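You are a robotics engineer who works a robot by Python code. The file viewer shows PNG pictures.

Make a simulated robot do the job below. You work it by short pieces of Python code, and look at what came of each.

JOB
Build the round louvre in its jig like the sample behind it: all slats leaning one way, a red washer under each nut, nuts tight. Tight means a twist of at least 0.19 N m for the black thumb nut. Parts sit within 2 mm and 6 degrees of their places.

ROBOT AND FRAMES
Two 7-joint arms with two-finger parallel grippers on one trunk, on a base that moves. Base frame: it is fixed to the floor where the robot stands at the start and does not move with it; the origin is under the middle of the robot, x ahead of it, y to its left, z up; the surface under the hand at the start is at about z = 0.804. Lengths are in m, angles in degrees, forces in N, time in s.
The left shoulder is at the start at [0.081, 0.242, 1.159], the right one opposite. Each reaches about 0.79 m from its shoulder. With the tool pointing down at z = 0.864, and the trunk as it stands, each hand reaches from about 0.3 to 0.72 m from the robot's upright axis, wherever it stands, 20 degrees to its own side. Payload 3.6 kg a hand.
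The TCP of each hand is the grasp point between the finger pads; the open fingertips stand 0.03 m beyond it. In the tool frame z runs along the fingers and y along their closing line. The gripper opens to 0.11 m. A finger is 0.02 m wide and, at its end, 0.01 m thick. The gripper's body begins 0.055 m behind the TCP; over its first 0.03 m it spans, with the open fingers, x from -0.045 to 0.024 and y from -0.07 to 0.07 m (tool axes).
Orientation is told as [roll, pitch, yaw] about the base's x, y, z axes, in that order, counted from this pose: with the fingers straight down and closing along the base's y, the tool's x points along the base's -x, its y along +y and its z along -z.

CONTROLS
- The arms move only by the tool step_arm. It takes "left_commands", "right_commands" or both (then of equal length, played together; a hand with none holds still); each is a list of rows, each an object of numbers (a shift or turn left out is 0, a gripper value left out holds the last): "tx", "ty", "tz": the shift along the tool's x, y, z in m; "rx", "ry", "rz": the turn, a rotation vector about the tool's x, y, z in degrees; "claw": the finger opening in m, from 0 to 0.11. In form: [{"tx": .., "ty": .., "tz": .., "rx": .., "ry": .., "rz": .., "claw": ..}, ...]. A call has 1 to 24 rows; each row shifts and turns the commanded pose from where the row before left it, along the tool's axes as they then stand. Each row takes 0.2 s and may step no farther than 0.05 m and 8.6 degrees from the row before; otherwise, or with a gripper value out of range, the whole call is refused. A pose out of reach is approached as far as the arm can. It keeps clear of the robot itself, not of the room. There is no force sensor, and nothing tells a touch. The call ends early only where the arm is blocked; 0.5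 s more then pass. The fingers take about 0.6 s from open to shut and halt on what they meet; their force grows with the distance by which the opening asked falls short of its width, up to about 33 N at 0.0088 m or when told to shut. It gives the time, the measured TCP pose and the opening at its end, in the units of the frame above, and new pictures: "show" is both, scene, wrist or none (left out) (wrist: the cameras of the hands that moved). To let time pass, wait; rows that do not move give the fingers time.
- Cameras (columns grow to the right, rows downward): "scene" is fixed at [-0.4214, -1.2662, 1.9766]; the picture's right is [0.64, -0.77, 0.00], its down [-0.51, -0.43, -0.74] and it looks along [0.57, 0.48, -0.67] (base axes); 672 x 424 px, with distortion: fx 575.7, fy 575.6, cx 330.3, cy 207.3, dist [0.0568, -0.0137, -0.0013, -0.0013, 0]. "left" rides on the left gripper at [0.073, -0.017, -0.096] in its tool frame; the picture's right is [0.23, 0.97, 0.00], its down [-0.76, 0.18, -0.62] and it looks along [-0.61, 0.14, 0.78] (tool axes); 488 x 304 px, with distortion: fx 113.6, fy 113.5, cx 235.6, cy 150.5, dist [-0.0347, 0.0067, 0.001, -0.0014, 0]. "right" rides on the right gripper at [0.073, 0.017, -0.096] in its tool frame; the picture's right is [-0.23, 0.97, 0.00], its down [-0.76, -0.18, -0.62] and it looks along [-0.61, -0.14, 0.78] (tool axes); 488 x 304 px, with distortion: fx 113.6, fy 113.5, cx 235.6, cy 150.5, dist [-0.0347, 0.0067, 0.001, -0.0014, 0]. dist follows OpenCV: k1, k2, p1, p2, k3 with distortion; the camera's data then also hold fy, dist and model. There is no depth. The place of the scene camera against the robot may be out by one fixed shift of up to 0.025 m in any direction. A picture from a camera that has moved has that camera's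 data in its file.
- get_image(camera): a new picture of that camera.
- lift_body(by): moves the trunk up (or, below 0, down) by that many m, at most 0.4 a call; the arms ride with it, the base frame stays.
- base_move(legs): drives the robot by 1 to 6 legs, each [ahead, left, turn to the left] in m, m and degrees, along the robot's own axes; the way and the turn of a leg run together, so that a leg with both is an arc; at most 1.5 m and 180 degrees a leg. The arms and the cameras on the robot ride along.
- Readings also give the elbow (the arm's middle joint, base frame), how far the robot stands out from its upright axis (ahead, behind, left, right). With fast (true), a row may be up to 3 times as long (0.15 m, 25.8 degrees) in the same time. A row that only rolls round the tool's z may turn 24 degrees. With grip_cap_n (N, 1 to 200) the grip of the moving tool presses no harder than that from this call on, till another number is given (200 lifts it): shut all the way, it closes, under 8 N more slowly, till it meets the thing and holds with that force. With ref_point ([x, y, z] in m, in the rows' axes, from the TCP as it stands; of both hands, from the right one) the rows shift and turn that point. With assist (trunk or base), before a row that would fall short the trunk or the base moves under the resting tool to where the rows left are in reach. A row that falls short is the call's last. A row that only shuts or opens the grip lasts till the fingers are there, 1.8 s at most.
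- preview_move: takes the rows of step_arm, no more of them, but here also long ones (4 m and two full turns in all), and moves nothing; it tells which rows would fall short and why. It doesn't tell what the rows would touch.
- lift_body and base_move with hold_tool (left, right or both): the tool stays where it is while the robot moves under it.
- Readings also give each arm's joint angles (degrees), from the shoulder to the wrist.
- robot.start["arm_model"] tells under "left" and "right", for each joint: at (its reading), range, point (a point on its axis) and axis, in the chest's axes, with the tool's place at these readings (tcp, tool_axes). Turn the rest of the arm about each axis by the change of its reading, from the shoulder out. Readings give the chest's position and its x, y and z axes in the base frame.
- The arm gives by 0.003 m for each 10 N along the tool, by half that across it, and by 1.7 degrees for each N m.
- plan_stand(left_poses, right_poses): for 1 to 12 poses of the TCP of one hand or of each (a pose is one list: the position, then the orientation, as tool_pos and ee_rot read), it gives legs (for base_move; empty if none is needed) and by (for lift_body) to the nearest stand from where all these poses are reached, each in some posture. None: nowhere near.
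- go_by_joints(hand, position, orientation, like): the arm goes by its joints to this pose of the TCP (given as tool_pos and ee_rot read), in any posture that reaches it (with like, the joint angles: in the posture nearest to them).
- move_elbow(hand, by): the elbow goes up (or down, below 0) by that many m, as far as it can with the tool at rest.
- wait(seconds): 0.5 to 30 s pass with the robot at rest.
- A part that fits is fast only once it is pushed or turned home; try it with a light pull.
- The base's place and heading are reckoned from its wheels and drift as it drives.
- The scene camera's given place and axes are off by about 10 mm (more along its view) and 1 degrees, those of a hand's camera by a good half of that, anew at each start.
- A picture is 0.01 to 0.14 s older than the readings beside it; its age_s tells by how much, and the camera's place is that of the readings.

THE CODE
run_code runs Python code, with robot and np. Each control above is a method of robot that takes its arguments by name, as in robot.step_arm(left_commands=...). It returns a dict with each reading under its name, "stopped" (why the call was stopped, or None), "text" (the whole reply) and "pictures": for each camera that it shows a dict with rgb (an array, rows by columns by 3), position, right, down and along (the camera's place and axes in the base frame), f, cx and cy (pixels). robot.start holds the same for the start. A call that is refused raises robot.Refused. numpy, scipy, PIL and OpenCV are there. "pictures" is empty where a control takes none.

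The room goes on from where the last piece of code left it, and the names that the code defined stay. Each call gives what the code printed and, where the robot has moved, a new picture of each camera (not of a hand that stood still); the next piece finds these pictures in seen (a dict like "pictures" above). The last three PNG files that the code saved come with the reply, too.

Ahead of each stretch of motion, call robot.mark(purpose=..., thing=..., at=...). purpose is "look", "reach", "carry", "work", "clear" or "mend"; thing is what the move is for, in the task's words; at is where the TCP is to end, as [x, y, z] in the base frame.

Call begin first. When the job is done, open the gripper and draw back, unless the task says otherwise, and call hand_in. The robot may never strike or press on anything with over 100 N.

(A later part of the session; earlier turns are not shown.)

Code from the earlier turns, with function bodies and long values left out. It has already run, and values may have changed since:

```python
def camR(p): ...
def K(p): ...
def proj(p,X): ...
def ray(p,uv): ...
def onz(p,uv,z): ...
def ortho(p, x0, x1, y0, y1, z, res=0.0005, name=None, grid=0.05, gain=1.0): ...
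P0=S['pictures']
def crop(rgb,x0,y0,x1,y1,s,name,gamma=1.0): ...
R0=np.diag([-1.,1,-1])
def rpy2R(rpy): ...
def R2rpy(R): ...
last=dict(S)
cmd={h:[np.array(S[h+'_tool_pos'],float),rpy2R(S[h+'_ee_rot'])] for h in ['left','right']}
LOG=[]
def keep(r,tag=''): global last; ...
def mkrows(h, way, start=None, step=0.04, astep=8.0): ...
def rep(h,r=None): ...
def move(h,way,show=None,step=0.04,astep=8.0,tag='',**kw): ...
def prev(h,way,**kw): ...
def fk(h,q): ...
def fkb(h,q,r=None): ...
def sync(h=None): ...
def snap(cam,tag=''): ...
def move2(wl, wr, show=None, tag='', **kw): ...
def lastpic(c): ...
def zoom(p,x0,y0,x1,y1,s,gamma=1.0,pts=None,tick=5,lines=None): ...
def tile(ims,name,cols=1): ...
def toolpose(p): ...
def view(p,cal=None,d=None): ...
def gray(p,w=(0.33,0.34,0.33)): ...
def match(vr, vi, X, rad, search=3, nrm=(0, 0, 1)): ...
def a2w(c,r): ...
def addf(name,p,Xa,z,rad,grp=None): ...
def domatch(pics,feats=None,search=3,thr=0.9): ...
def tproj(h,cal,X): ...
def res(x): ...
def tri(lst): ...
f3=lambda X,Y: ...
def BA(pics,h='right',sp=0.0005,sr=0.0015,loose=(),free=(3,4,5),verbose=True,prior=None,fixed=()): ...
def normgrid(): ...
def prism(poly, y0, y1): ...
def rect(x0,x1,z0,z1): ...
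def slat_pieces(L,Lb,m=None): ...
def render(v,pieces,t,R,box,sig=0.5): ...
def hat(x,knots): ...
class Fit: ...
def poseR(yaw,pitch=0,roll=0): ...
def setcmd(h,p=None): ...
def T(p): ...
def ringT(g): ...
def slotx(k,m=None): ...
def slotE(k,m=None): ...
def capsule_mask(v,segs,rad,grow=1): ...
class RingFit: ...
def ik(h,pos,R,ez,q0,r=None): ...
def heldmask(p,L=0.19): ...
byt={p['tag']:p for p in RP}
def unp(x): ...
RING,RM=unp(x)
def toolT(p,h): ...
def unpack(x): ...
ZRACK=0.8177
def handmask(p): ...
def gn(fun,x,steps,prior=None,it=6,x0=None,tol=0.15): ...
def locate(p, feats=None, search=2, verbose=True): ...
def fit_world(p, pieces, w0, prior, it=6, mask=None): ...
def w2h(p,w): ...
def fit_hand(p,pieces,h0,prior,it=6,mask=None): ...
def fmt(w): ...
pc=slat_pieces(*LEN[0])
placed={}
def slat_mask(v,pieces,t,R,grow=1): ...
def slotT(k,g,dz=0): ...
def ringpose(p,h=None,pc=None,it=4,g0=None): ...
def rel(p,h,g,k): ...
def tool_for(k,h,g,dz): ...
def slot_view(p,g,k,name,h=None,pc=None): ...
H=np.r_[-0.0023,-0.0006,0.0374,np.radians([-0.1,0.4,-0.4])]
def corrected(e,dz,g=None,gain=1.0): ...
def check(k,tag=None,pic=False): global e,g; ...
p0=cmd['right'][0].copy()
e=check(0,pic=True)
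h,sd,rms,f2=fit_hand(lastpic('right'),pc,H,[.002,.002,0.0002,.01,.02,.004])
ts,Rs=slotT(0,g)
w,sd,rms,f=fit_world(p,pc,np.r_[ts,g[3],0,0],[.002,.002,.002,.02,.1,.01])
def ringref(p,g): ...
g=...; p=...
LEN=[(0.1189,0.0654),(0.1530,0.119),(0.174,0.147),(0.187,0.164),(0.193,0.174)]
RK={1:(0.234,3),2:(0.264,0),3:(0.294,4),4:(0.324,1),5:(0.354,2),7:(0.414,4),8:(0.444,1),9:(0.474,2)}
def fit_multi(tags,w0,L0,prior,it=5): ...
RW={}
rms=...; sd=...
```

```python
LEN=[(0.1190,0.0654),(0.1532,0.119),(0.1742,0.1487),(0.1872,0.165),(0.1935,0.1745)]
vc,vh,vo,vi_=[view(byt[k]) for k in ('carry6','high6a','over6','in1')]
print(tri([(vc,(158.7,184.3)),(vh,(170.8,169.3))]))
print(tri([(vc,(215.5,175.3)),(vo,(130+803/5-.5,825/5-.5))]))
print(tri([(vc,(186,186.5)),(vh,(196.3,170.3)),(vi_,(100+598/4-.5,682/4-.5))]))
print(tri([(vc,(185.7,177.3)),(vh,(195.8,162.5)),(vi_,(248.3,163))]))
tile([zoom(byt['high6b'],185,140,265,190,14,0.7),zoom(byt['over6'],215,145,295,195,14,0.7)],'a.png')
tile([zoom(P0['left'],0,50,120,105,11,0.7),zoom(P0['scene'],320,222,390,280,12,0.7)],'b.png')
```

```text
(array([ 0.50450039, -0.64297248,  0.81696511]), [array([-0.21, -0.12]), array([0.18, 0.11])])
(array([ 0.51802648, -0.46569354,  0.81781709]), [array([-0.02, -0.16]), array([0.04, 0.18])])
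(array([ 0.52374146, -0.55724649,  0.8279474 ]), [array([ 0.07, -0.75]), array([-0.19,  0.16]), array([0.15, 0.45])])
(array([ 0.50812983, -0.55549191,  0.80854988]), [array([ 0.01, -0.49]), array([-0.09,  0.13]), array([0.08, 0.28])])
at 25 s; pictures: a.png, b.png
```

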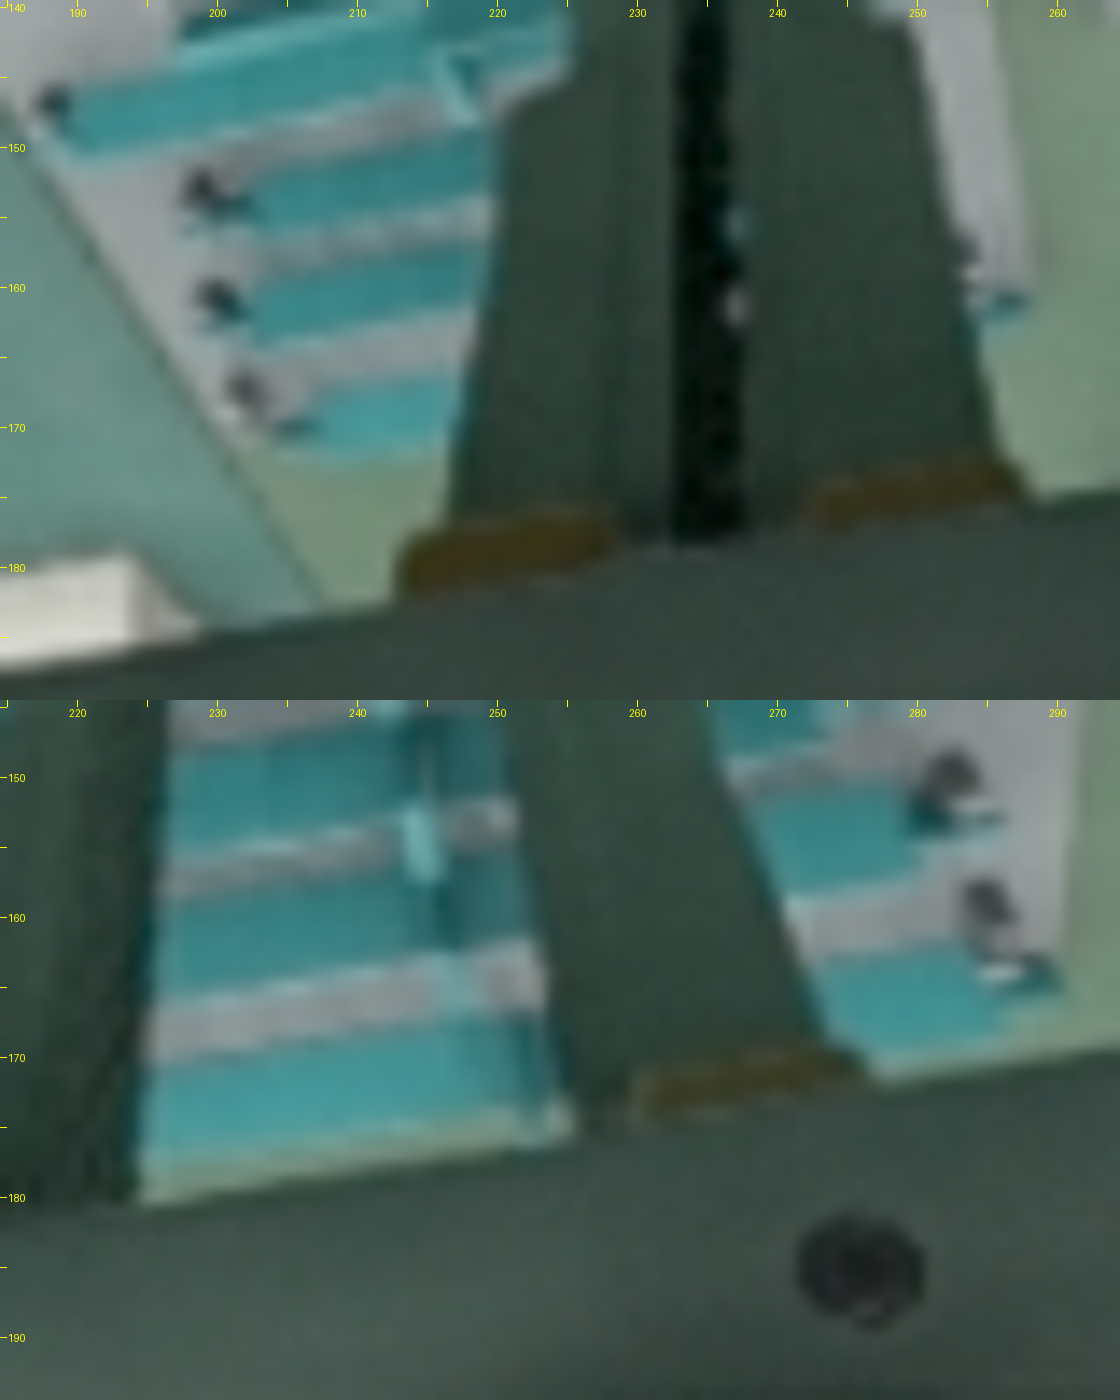

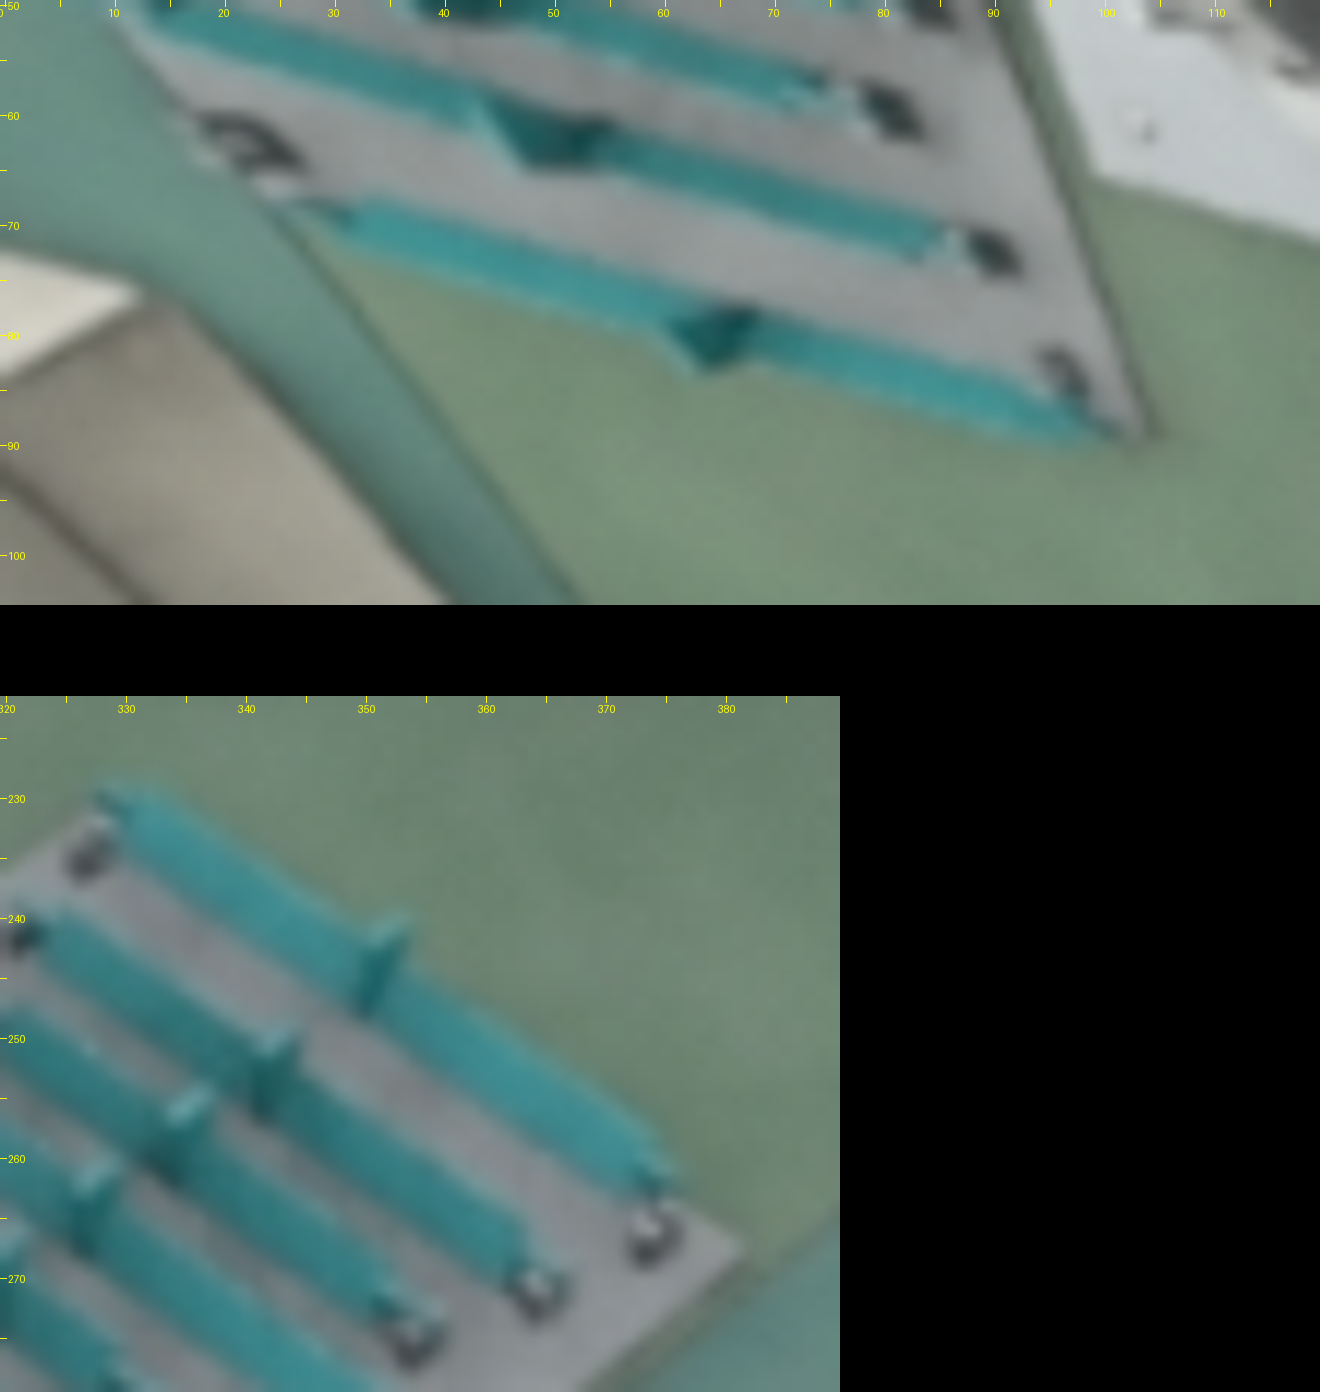

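```python
YAW=-3.47; OFFX=0.002; GZ=0.0372
def sync_ring(g):
    t,R=ringref(lastpic('right'),g); cmd['right']=[t,R]
def grasp_pose(w):
    Rs=poseR(w[3],w[4] if abs(w[4])>0.08 else 0,0); return np.array(w[:3])+Rs@np.array([-OFFX,0.0005,GZ]),Rs@poseR(0,0,np.radians(0.2))@R0
def reach_slat(n,name):
    global pc,Lc
    Lc=LEN[RK[n][1]]; pc=slat_pieces(*Lc); w=RW[n][:6].copy(); w[3]=np.radians(YAW); w[4]=0
    t,R=grasp_pose(w); p0=cmd['right'][0]
    robot.mark(purpose='reach',thing=name,at=[float(a) for a in t])
    d=t-p0; d[2]=0; u=d/np.linalg.norm(d)
    r=move('right',[(t-u*0.04+[0,0,0.045],R,0.018,0.045),(t-u*0.004+[0,0,0.02],R,None,0.03),(t,R,None,0.012)],show='wrist',tag='at%d'%n)
    p=lastpic('right'); byt[p['tag']]=p; locate(p)
    w2,sd,rms,f=fit_world(p,pc,w,[.002,.002,1e-5,.01,.02,1e-4],it=3); h=w2h(p,w2); print('  slat',fmt(w2),round(rms,1),'in hand',fmt(h)); RW[n][:6]=w2
    return h
def grip_slat(n,h):
    global H
    p=lastpic('right'); R=cmd['right'][1]
    d=h[:3]-np.array([-OFFX,-0.0005,GZ]); d[np.abs(d)<0.0006]=0
    way=[(cmd['right'][0]+R@d,None,0.012)] if d.any() else []
    r=move('right',way+[(None,None,0.0)],show='wrist',tag='grip%d'%n)
    p=lastpic('right'); byt[p['tag']]=p; locate(p)
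    w2,sd,rms,f=fit_world(p,pc,RW[n][:6],[.002,.002,1e-5,.01,.02,1e-4],it=3); H=w2h(p,w2); print('  slat',fmt(w2),round(rms,1),'in hand',fmt(H))
    assert 0.0015<r['right_opening']<0.0045
    setcmd('right',p)
def carry_slat(k,name,n):
    global H,e
    tt,Rt=tool_for(k,H,RING,0.012); p0=cmd['right'][0].copy(); tt=tt+[0.0002,0,0]
    robot.mark(purpose='carry',thing=name,at=[float(a) for a in tt])
    d=tt-p0; d[2]=0; u=d/np.linalg.norm(d); zc=0.914
    a=p0+u*0.035; a[2]=zc; b=tt+[0,-0.02,0]; b[2]=zc; c=tt.copy(); c[2]=0.90
    r=move('right',[(p0+[0,0,0.012],None,None,0.012),(p0+[0,0,0.035],None),(a,Rt),(b,Rt,None,0.045),(c,Rt),(tt,Rt,None,0.01)],show='wrist',tag='hov%d'%k)
    p=lastpic('right'); byt[p['tag']]=p
    h,sd,rms,f2=fit_hand(p,pc,H,[.001,.001,0.0001,.006,.005,.002],it=3); print('  in hand',fmt(h),round(rms,1))
    H[[0,1,3]]=0.5*(H+h)[[0,1,3]]
    e=check(k,pic=True)
p=lastpic('right'); g,_,_,_=ringpose(p,it=3); sync_ring(g)
h=reach_slat(8,'second-shortest slat, by its fin')
tile([zoom(lastpic('right'),160,105,320,185,9,0.7)],'a.png')
```

```text
t 27.1 right pos [0.4441, -0.5589, 0.8543] rot [0.2, 0.3, -3.4] open 0.0179 err mm [ 1.7  1.5 -0.6] stopped None
  locate at8 7 d mm [-0.01  0.    0.26] deg [ 0.06 -0.01  0.05] med 0.042
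  slat [ 444.08 -559.84  817.7 ][-3.41  0.72  0.  ] 3.7 in hand [ 0.08 -1.25 37.27][ 0.    0.49 -0.31]
at 27 s; pictures: scene, right, a.png
```

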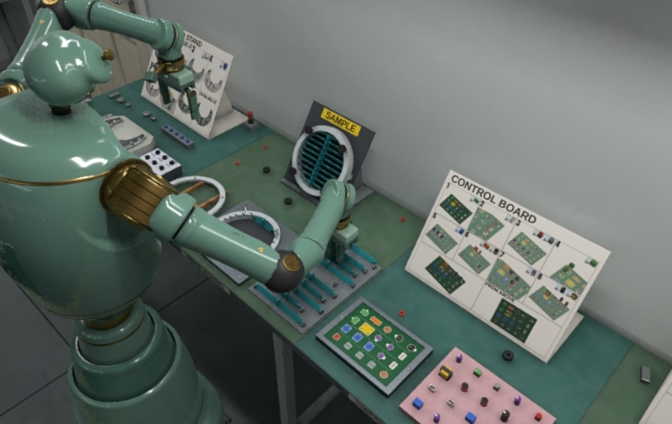

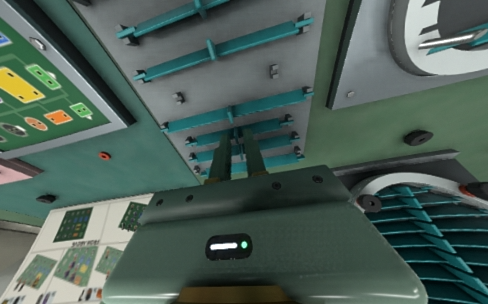

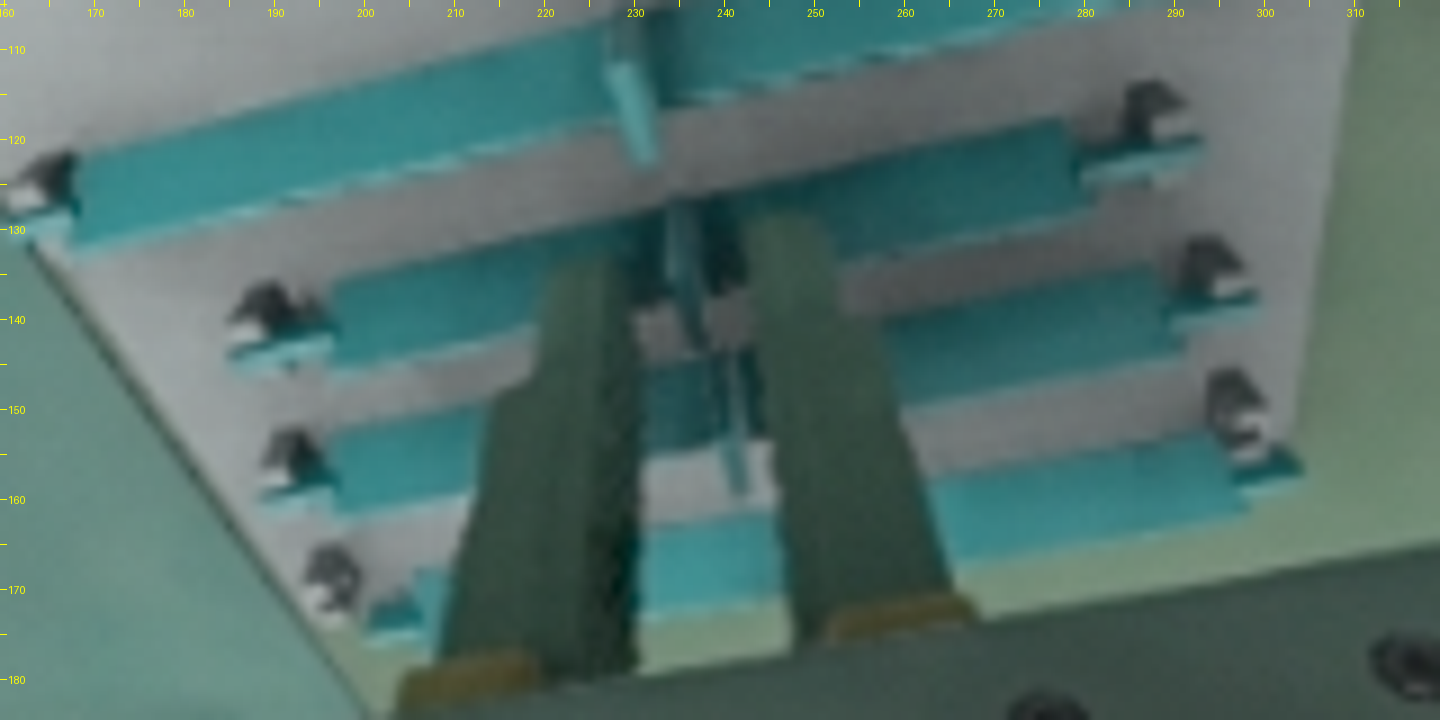

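```python
grip_slat(8,h)
carry_slat(1,'second-shortest slat to slot 2',8)
```

```text
t 27.8 right pos [0.4427, -0.5603, 0.8559] rot [0.2, 0.3, -3.4] open 0.0029 err mm [2.4 0.8 1. ] stopped None
  locate grip8 7 d mm [-0.41  0.65 -0.42] deg [ 0.06 -0.08  0.06] med 0.035
  slat [ 443.52 -561.08  817.7 ][-3.33  0.95  0.  ] 3.7 in hand [-1.36 -1.03 37.8 ][ 0.06  0.79 -0.27]
t 30.7 right pos [0.3973, -0.3064, 0.8746] rot [0.1, 0.3, -3.4] open 0.0029 err mm [-0.2 -0.6  0.1] stopped None
  in hand [-1.25 -0.93 37.6 ][ 0.15  1.06 -0.33] 3.6
  ring [ 339.33 -303.92  824.33][-3.26 -0.16  0.02] 4.1  rel [ 0.62 -0.31 12.1 ][-0.08  1.15 -0.14]
at 31 s; pictures: scene, right, a.png
```

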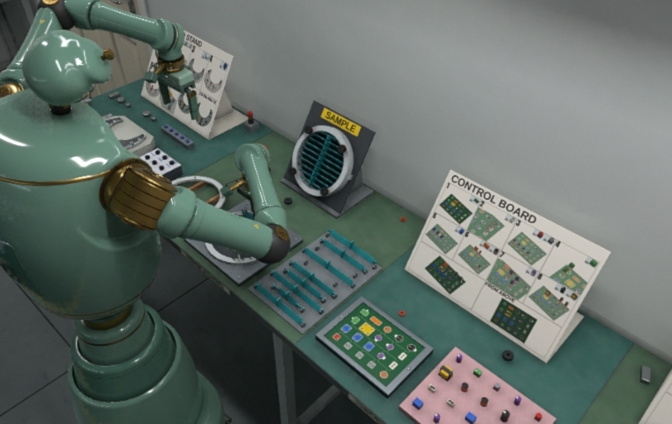

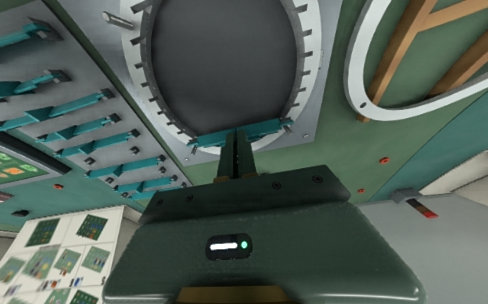

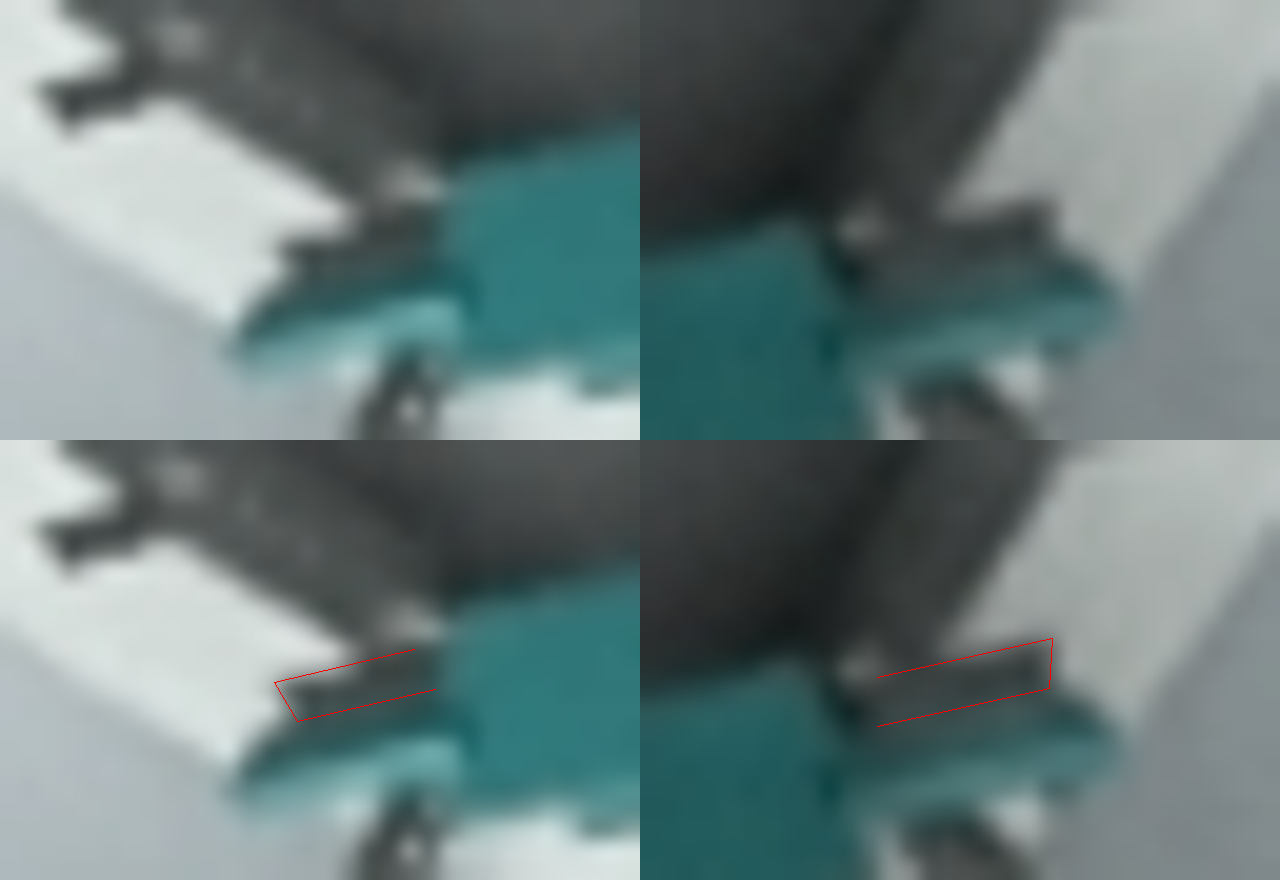

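```python
BX=0.00015
def enter(k,zt=0.0045):
    global e
    e2=e.copy(); e2[0]-=BX+e[4]*(-0.0)  # aim slightly far
    if abs(e2[3])<0.0012: e2[3]=0
    a=corrected(e2,min(0,0.0095-e[2])); z0=cmd['right'][0][2]
    b=a[0].copy(); b[2]=z0+zt-e[2]
    r=move('right',[a,(b,None,None,0.003)],show='wrist',tag='ent%d'%k)
    e=check(k,pic=True)
    return e[2]<zt+0.0013
def home(k,name):
    global e
    robot.mark(purpose='work',thing='press the slat home',at=[float(a) for a in cmd['right'][0]+[0,0,-0.0015-e[2]]])
    e2=e.copy(); e2[0]-=BX; e2[3:]=0
    a=corrected(e2,-0.0018-e[2],gain=0.6)
    r=move('right',[(a[0],None,None,0.0035)],show='wrist',tag='home%d'%k)
    e=check(k,pic=True)
    return e[2]<0.0
def release(k,name):
    p0=cmd['right'][0].copy(); placed[k]=Lc
    robot.mark(purpose='clear',thing=name,at=[float(a) for a in p0+[0,0,0.045]])
    r=move('right',[(None,None,0.018),(p0+[0,0,0.014],None,None,0.014),(p0+[0,0,0.045],None)],show='wrist',tag='up%d'%k)
    p=lastpic('right'); byt[p['tag']]=p; g,sd,rms,f=ringpose(p,it=3); sync_ring(g)
    tile([zoom(p,150,70,330,150,8,0.7)],'b.png')
ok=enter(1); print(ok)
```

```text
t 31.6 right pos [0.3972, -0.3056, 0.867] rot [0.6, -0.1, -3.5] open 0.0029 err mm [ 0.2 -0.   0.1] stopped None
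  ring [ 339.06 -303.53  824.34][-3.4  -0.12  0.03] 3.9  rel [0.39 0.2  4.41][-0.07  0.82  0.27]
True
at 32 s; pictures: scene, right, a.png
```

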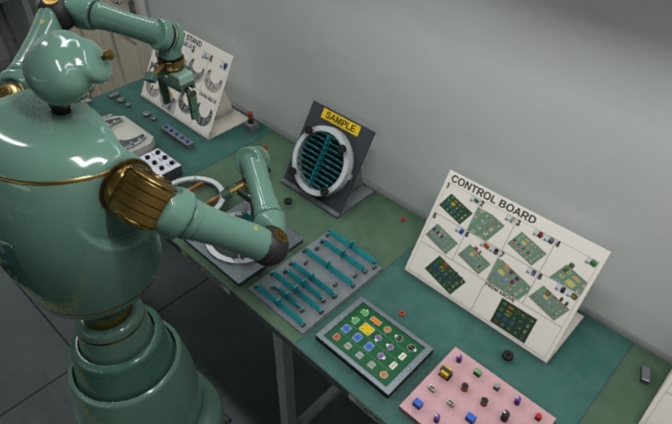

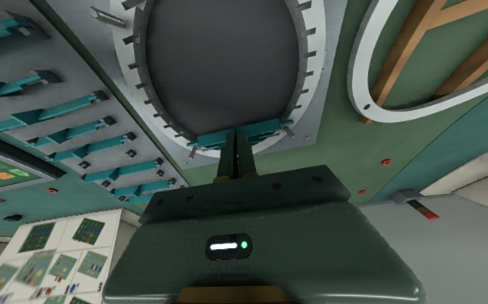

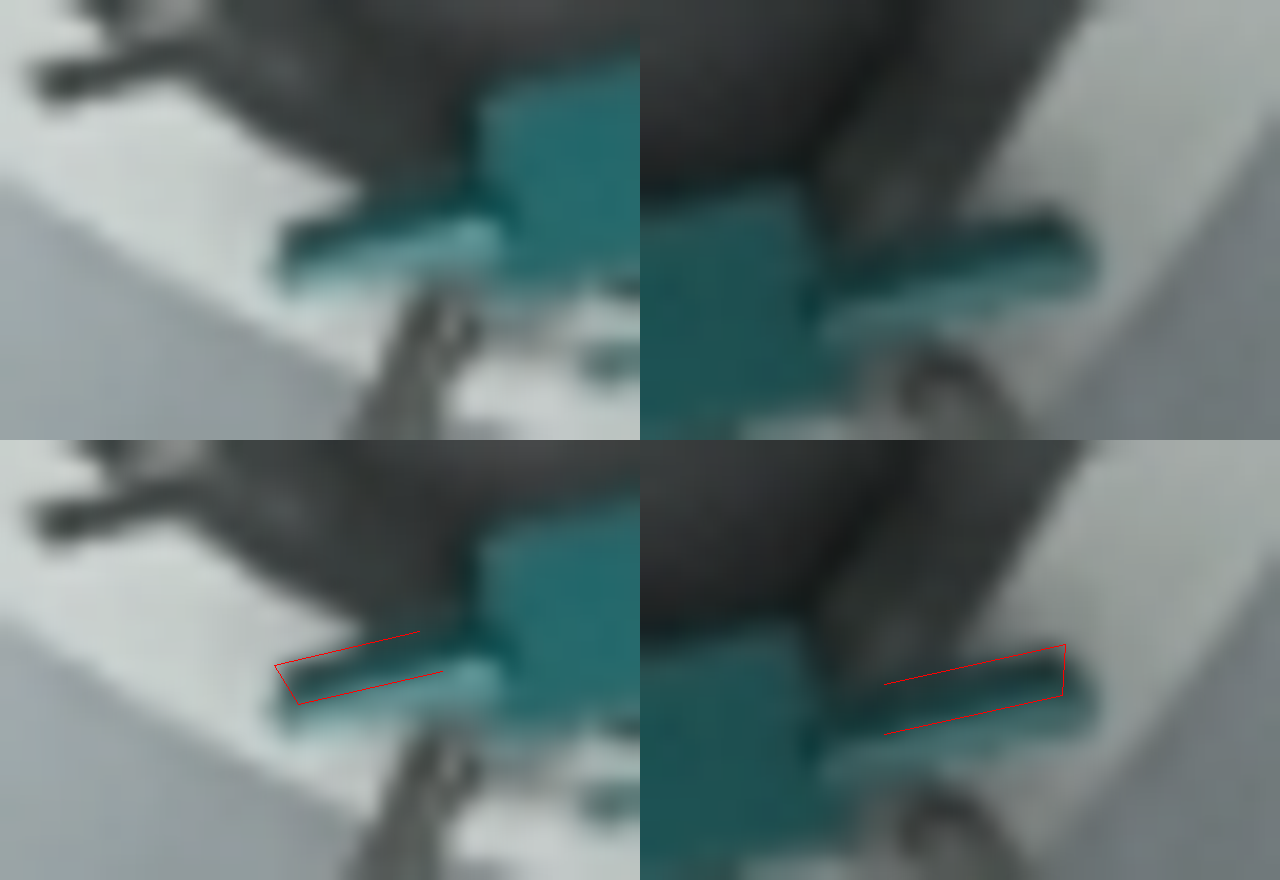

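```python
ok=home(1,'second slat'); print(ok)
if ok:
    release(1,'second slat')
    h=reach_slat(9,'middle-length slat, by its fin')
    tile([zoom(lastpic('right'),160,105,320,185,9,0.7)],'c.png')
```

```text
t 32.3 right pos [0.3964, -0.3051, 0.861] rot [0.6, -0.1, -3.5] open 0.0029 err mm [-0.5  0.6  0.3] stopped None
  ring [ 339.24 -302.93  824.53][-3.33 -0.11  0.06] 4.0  rel [ 0.21  0.2  -1.9 ][-0.07  0.77  0.24]
True
t 33.6 right pos [0.397, -0.3043, 0.9037] rot [0.6, -0.2, -3.5] open 0.0177 err mm [ 0.1  1.4 -2. ] stopped None
t 36.0 right pos [0.47, -0.5626, 0.8545] rot [-0.1, 0.0, -3.4] open 0.0177 err mm [-2.1 -0.4 -0.4] stopped None
  locate at9 2 d mm [-0.43 -0.11 -0.03] deg [0.06 0.   0.16] med 0.053
  slat [ 473.19 -562.38  817.7 ][-3.33 -0.11 -0.  ] 3.3 in hand [-2.58  1.52 36.87][-0.05 -0.12 -0.05]
at 36 s; pictures: scene, right, a.png, b.png, c.png
```

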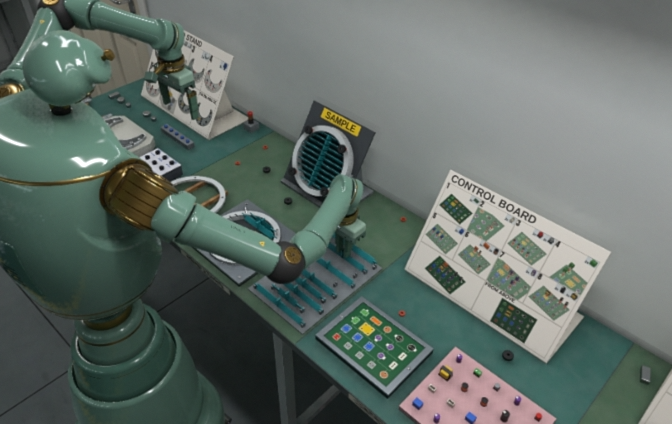

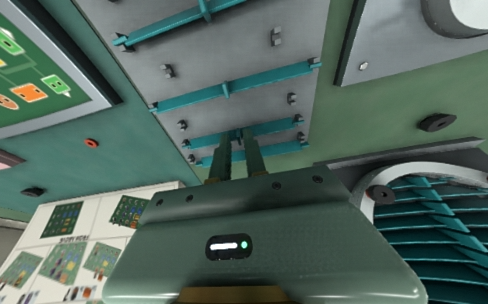

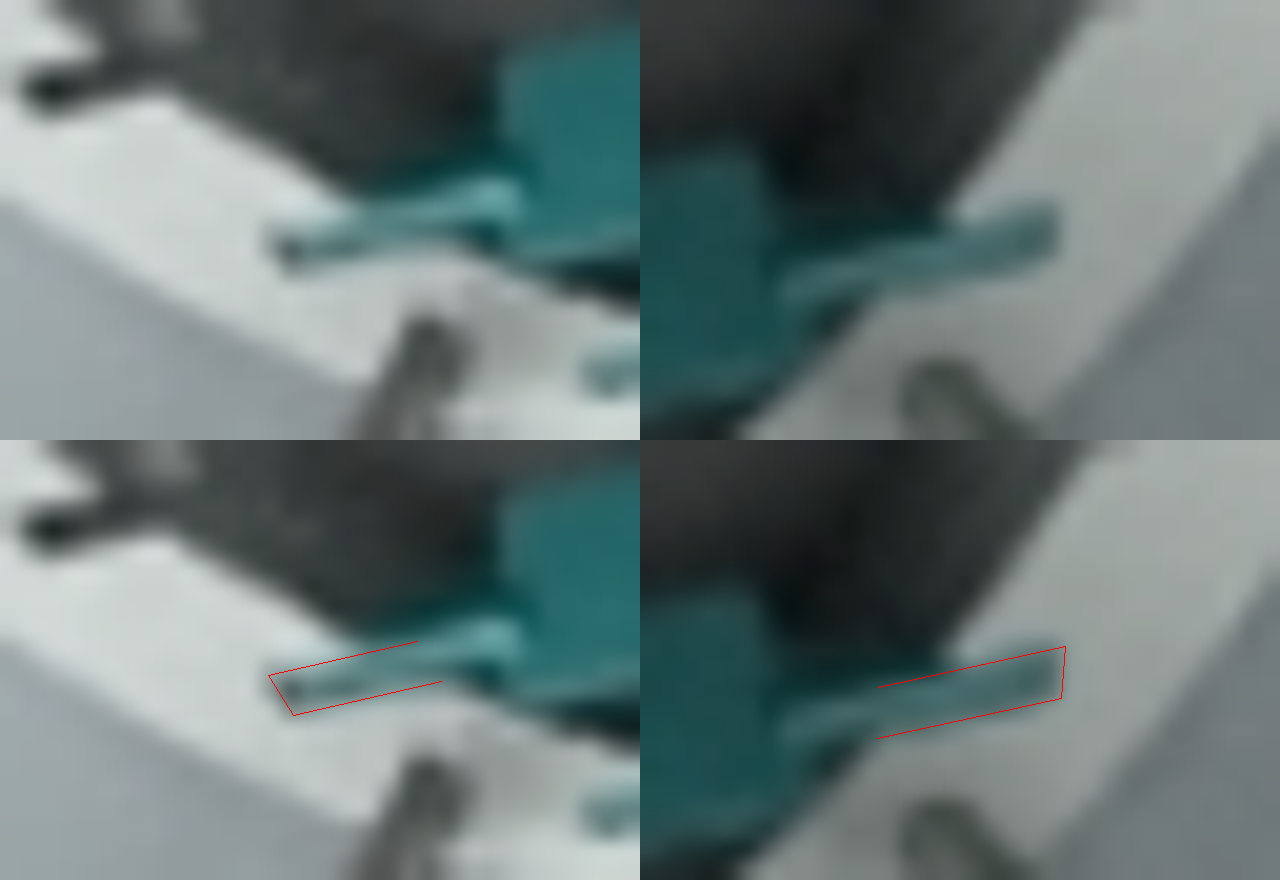

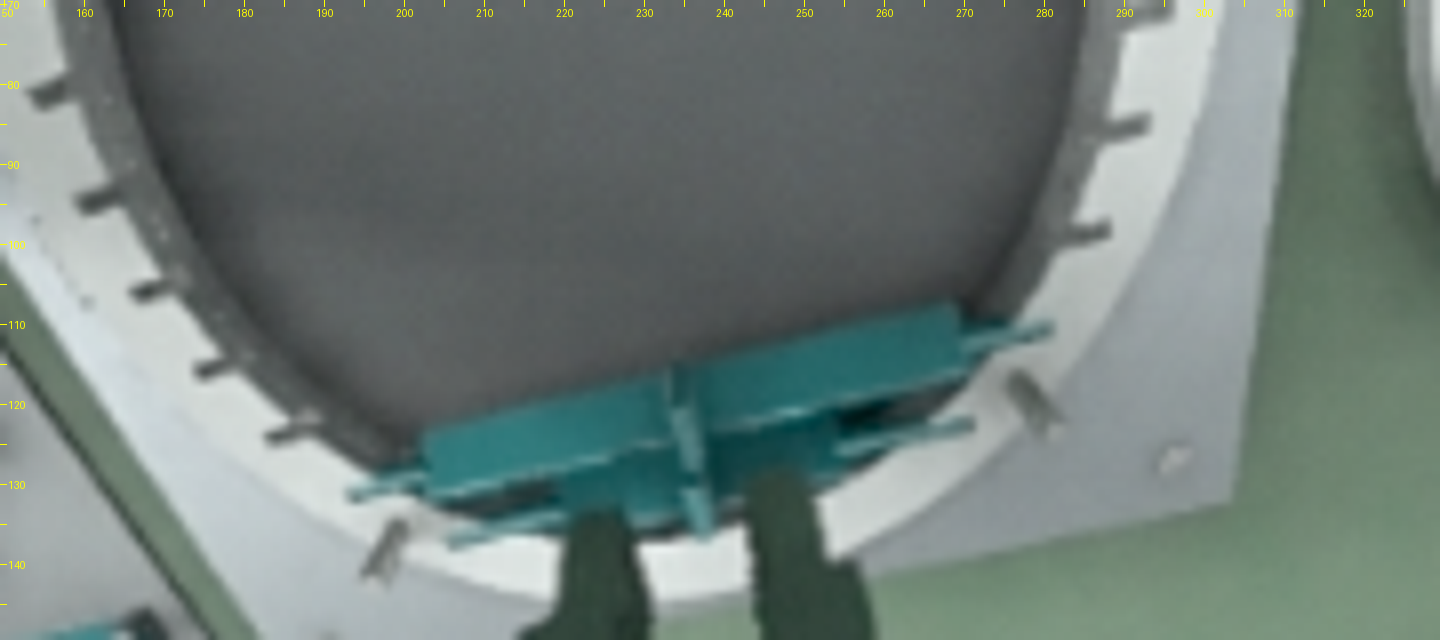

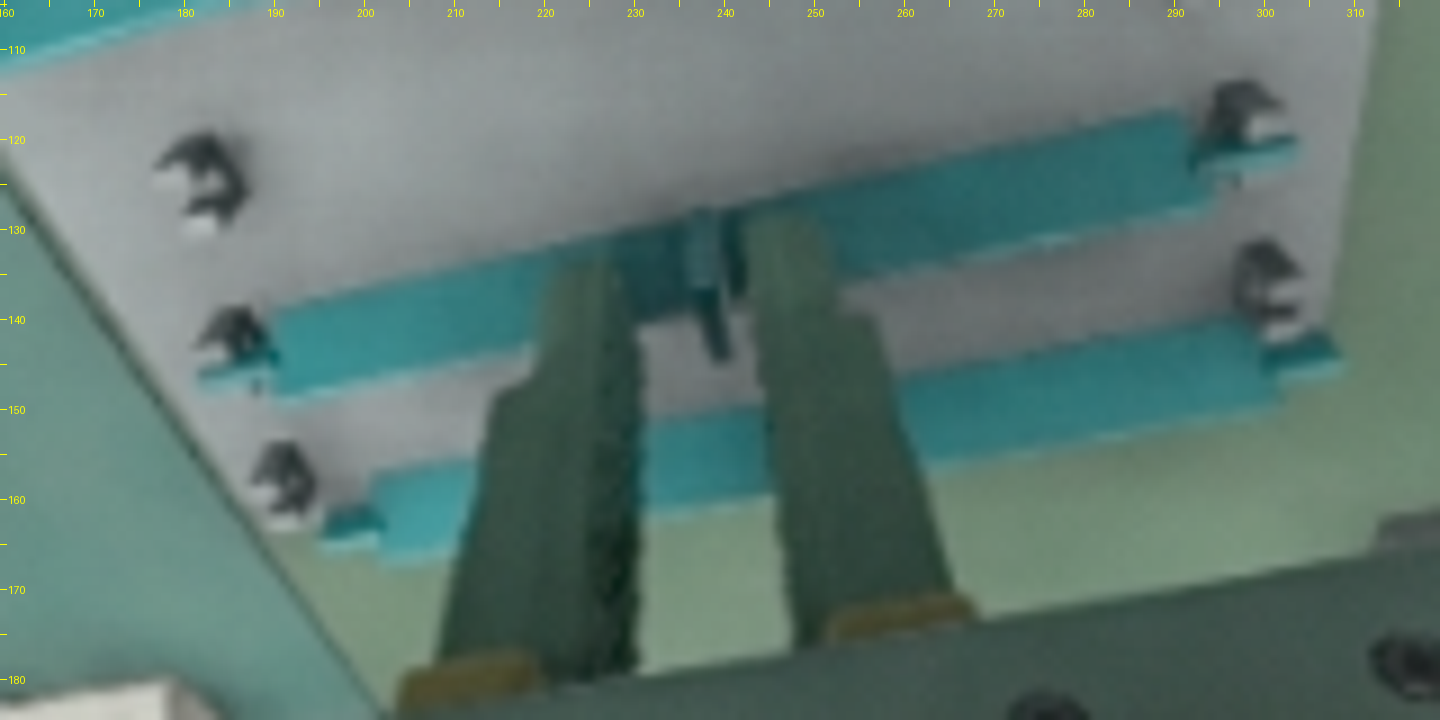

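```python
for tag,ns in (('at6',(4,5,7)),('at8',(5,7,8,9)),('at9',(7,9))):
    for n in ns:
        w,sd,rms,f=fit_world(byt[tag],slat_pieces(*LEN[RK[n][1]]),np.r_[RW[n][:3],np.radians(YAW),0,0],[.003,.003,.003,.01,.005,1e-4],it=4); print(tag,n,fmt(w),fmt(sd),round(rms,1))
best=None
for pit in (0.15,0.35):
    x,sd,rms,FS=fit_multi(['at9','at8','carry6','high6a','up1'],[0.514,-0.556,0.815,np.radians(-4),pit,0],LEN[3],[.004,.004,.004,.02,.3,.02,.0002,.0002],it=5)
    print(fmt(x[:6]),fmt(sd[:6]),rms)
tile([f.show(6) for f in FS],'a.png',2)
```

```text
at6 4 [ 324.02 -552.73  818.15][-3.46 -0.22  0.  ] [0.03 0.04 0.18][0.02 0.13 0.01] 4.0
at6 5 [ 354.22 -554.68  817.67][-3.5  -0.41  0.  ] [0.06 0.05 0.16][0.03 0.18 0.01] 3.8
at6 7 [ 414.5  -558.27  817.97][-3.56 -0.17 -0.  ] [0.19 0.14 0.24][0.07 0.27 0.01] 4.0
at8 5 [ 353.56 -554.42  817.92][-3.4   0.53  0.  ] [0.02 0.03 0.13][0.01 0.08 0.01] 3.9
at8 7 [ 413.87 -558.02  817.38][-3.42 -0.37 -0.  ] [0.04 0.05 0.11][0.02 0.17 0.01] 3.4
at8 8 [ 444.01 -559.77  817.75][-3.42  0.17  0.  ] [0.13 0.09 0.23][0.04 0.25 0.01] 3.7
at8 9 [ 474.55 -561.44  817.18][-3.44 -0.13 -0.  ] [0.17 0.11 0.23][0.07 0.27 0.01] 4.0
at9 7 [ 413.07 -558.98  817.13][-3.3  -0.05  0.  ] [0.02 0.03 0.11][0.01 0.11 0.01] 3.5
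at9 9 [ 473.29 -562.43  817.45][-3.31  0.02 -0.  ] [0.09 0.06 0.15][0.04 0.23 0.01] 3.3
[ 516.7  -557.34  815.38][-3.93 -0.88 -0.25] [0.14 0.16 0.14][0.12 0.88 0.14] 3.7206668434421246
[ 518.2  -557.5   814.68][-3.65 24.15  0.27] [0.13 0.15 0.14][0.17 0.81 0.14] 3.8644449342778735
at 36 s; pictures: a.png
```

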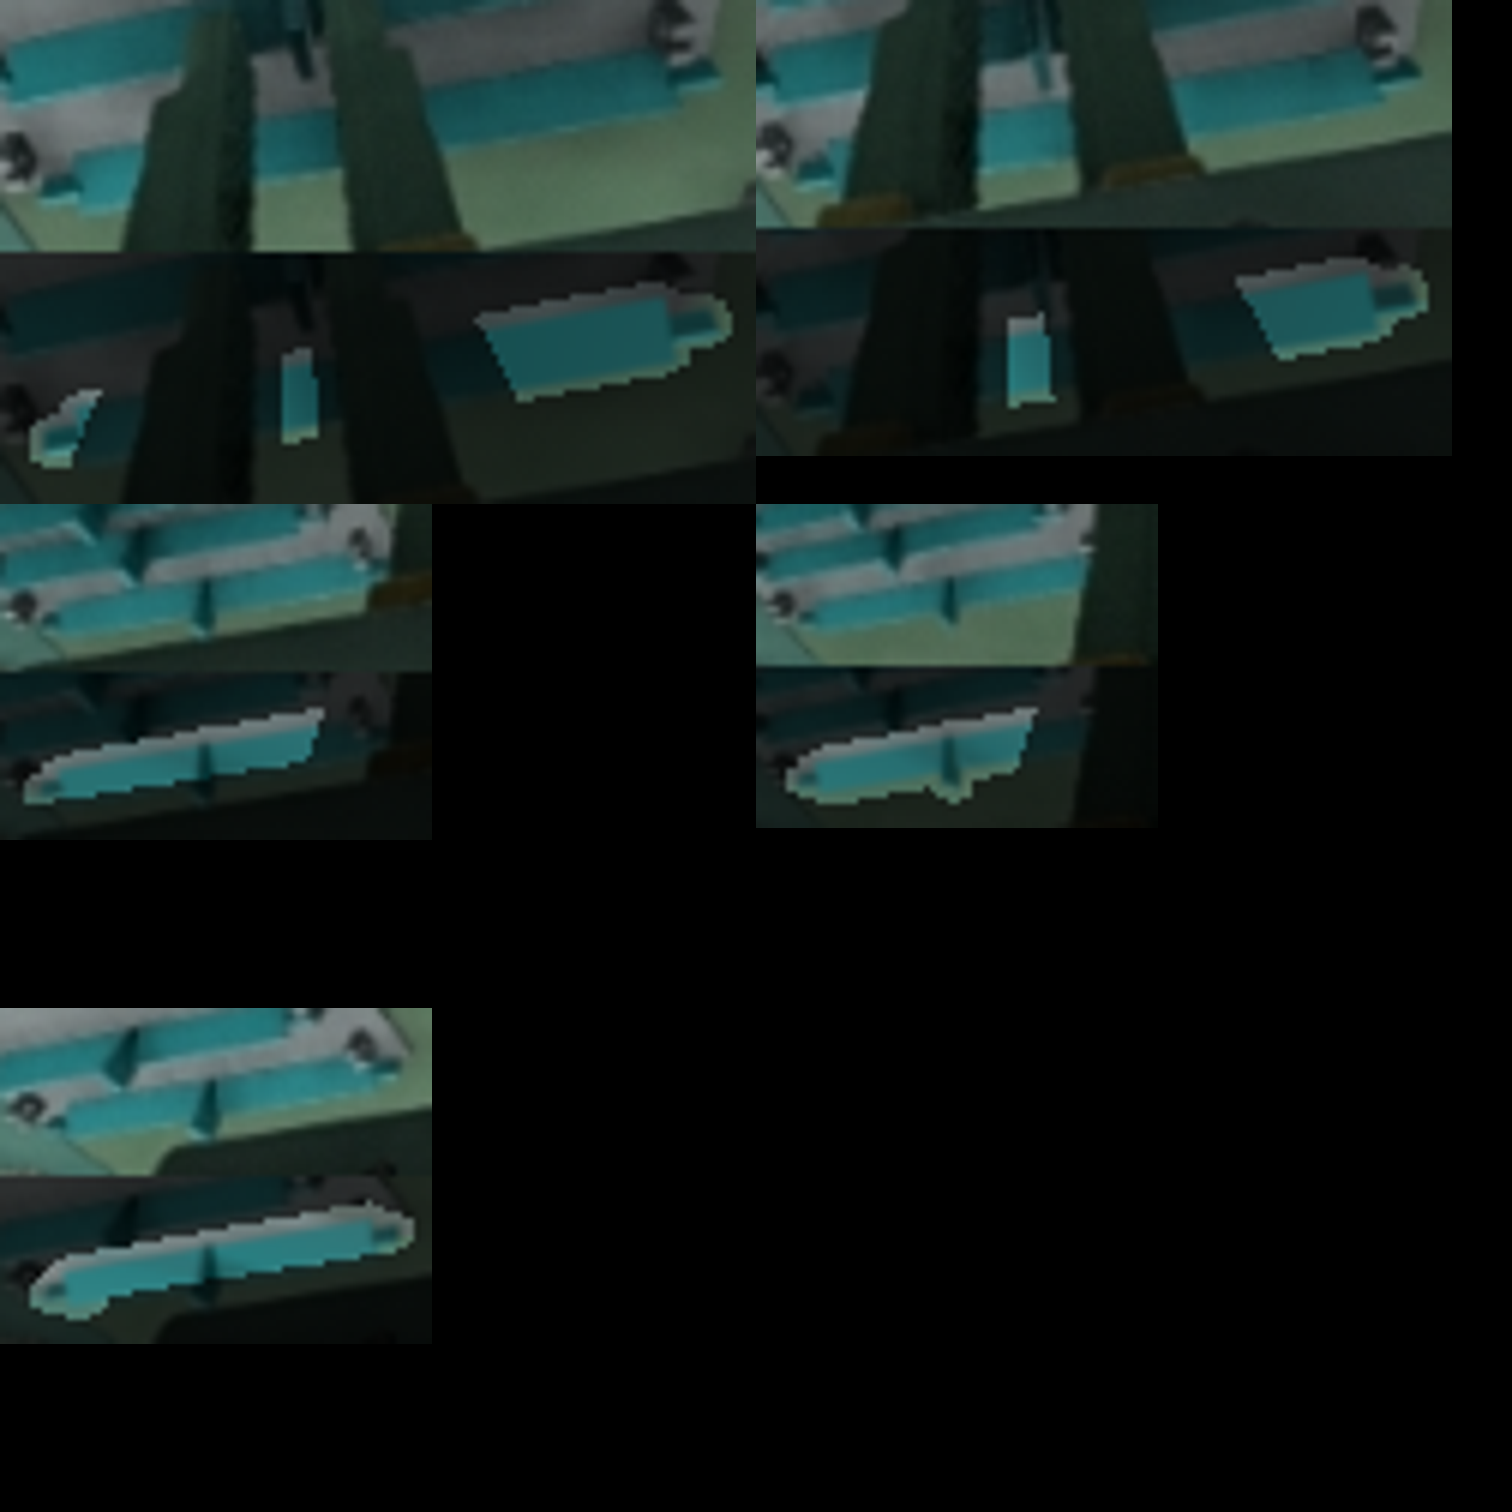

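```python
def grip_slat(n,h,zs=0.0003):
    global H
    p=lastpic('right'); R=cmd['right'][1]
    d=h[:3]-np.array([-OFFX,-0.0005,GZ]); d[np.abs(d)<0.0008]=0
    way=[(cmd['right'][0]+R@d,None,0.012)] if d.any() else []
    r=move('right',way+[(None,None,0.0)],show='wrist',tag='grip%d'%n)
    p=lastpic('right'); byt[p['tag']]=p; locate(p)
    w2,sd,rms,f=fit_world(p,pc,RW[n][:6],[.002,.002,zs,.01,.01,3e-4],it=3); H=w2h(p,w2); print('  slat',fmt(w2),round(rms,1),'in hand',fmt(H))
    assert 0.0015<r['right_opening']<0.0045
    setcmd('right',p)
grip_slat(9,h,0.0006)
carry_slat(2,'middle-length slat to slot 3',9)
```

```text
t 36.4 right pos [0.4709, -0.5615, 0.855] rot [0.0, 0.1, -3.6] open 0.0028 err mm [-1.3 -1.3  0.1] stopped None
  locate grip9 3 d mm [-0.05  0.13 -0.09] deg [ 0.   -0.01  0.18] med 0.08
  slat [ 473.65 -563.53  817.88][-3.22  0.56  0.  ] 3.1 in hand [-2.48 -1.33 37.47][0.16 0.53 0.06]
t 39.4 right pos [0.3788, -0.3036, 0.8761] rot [0.0, 0.1, -3.6] open 0.0028 err mm [-0.7  0.6  1.9] stopped None
  in hand [-2.5  -0.74 37.31][0.2  0.94 0.03] 3.2
  ring [ 339.09 -303.26  825.06][-3.46 -0.15 -0.03] 4.0  rel [ 0.36  0.41 13.69][0.09 0.76 0.12]
at 39 s; pictures: scene, right, a.png
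```

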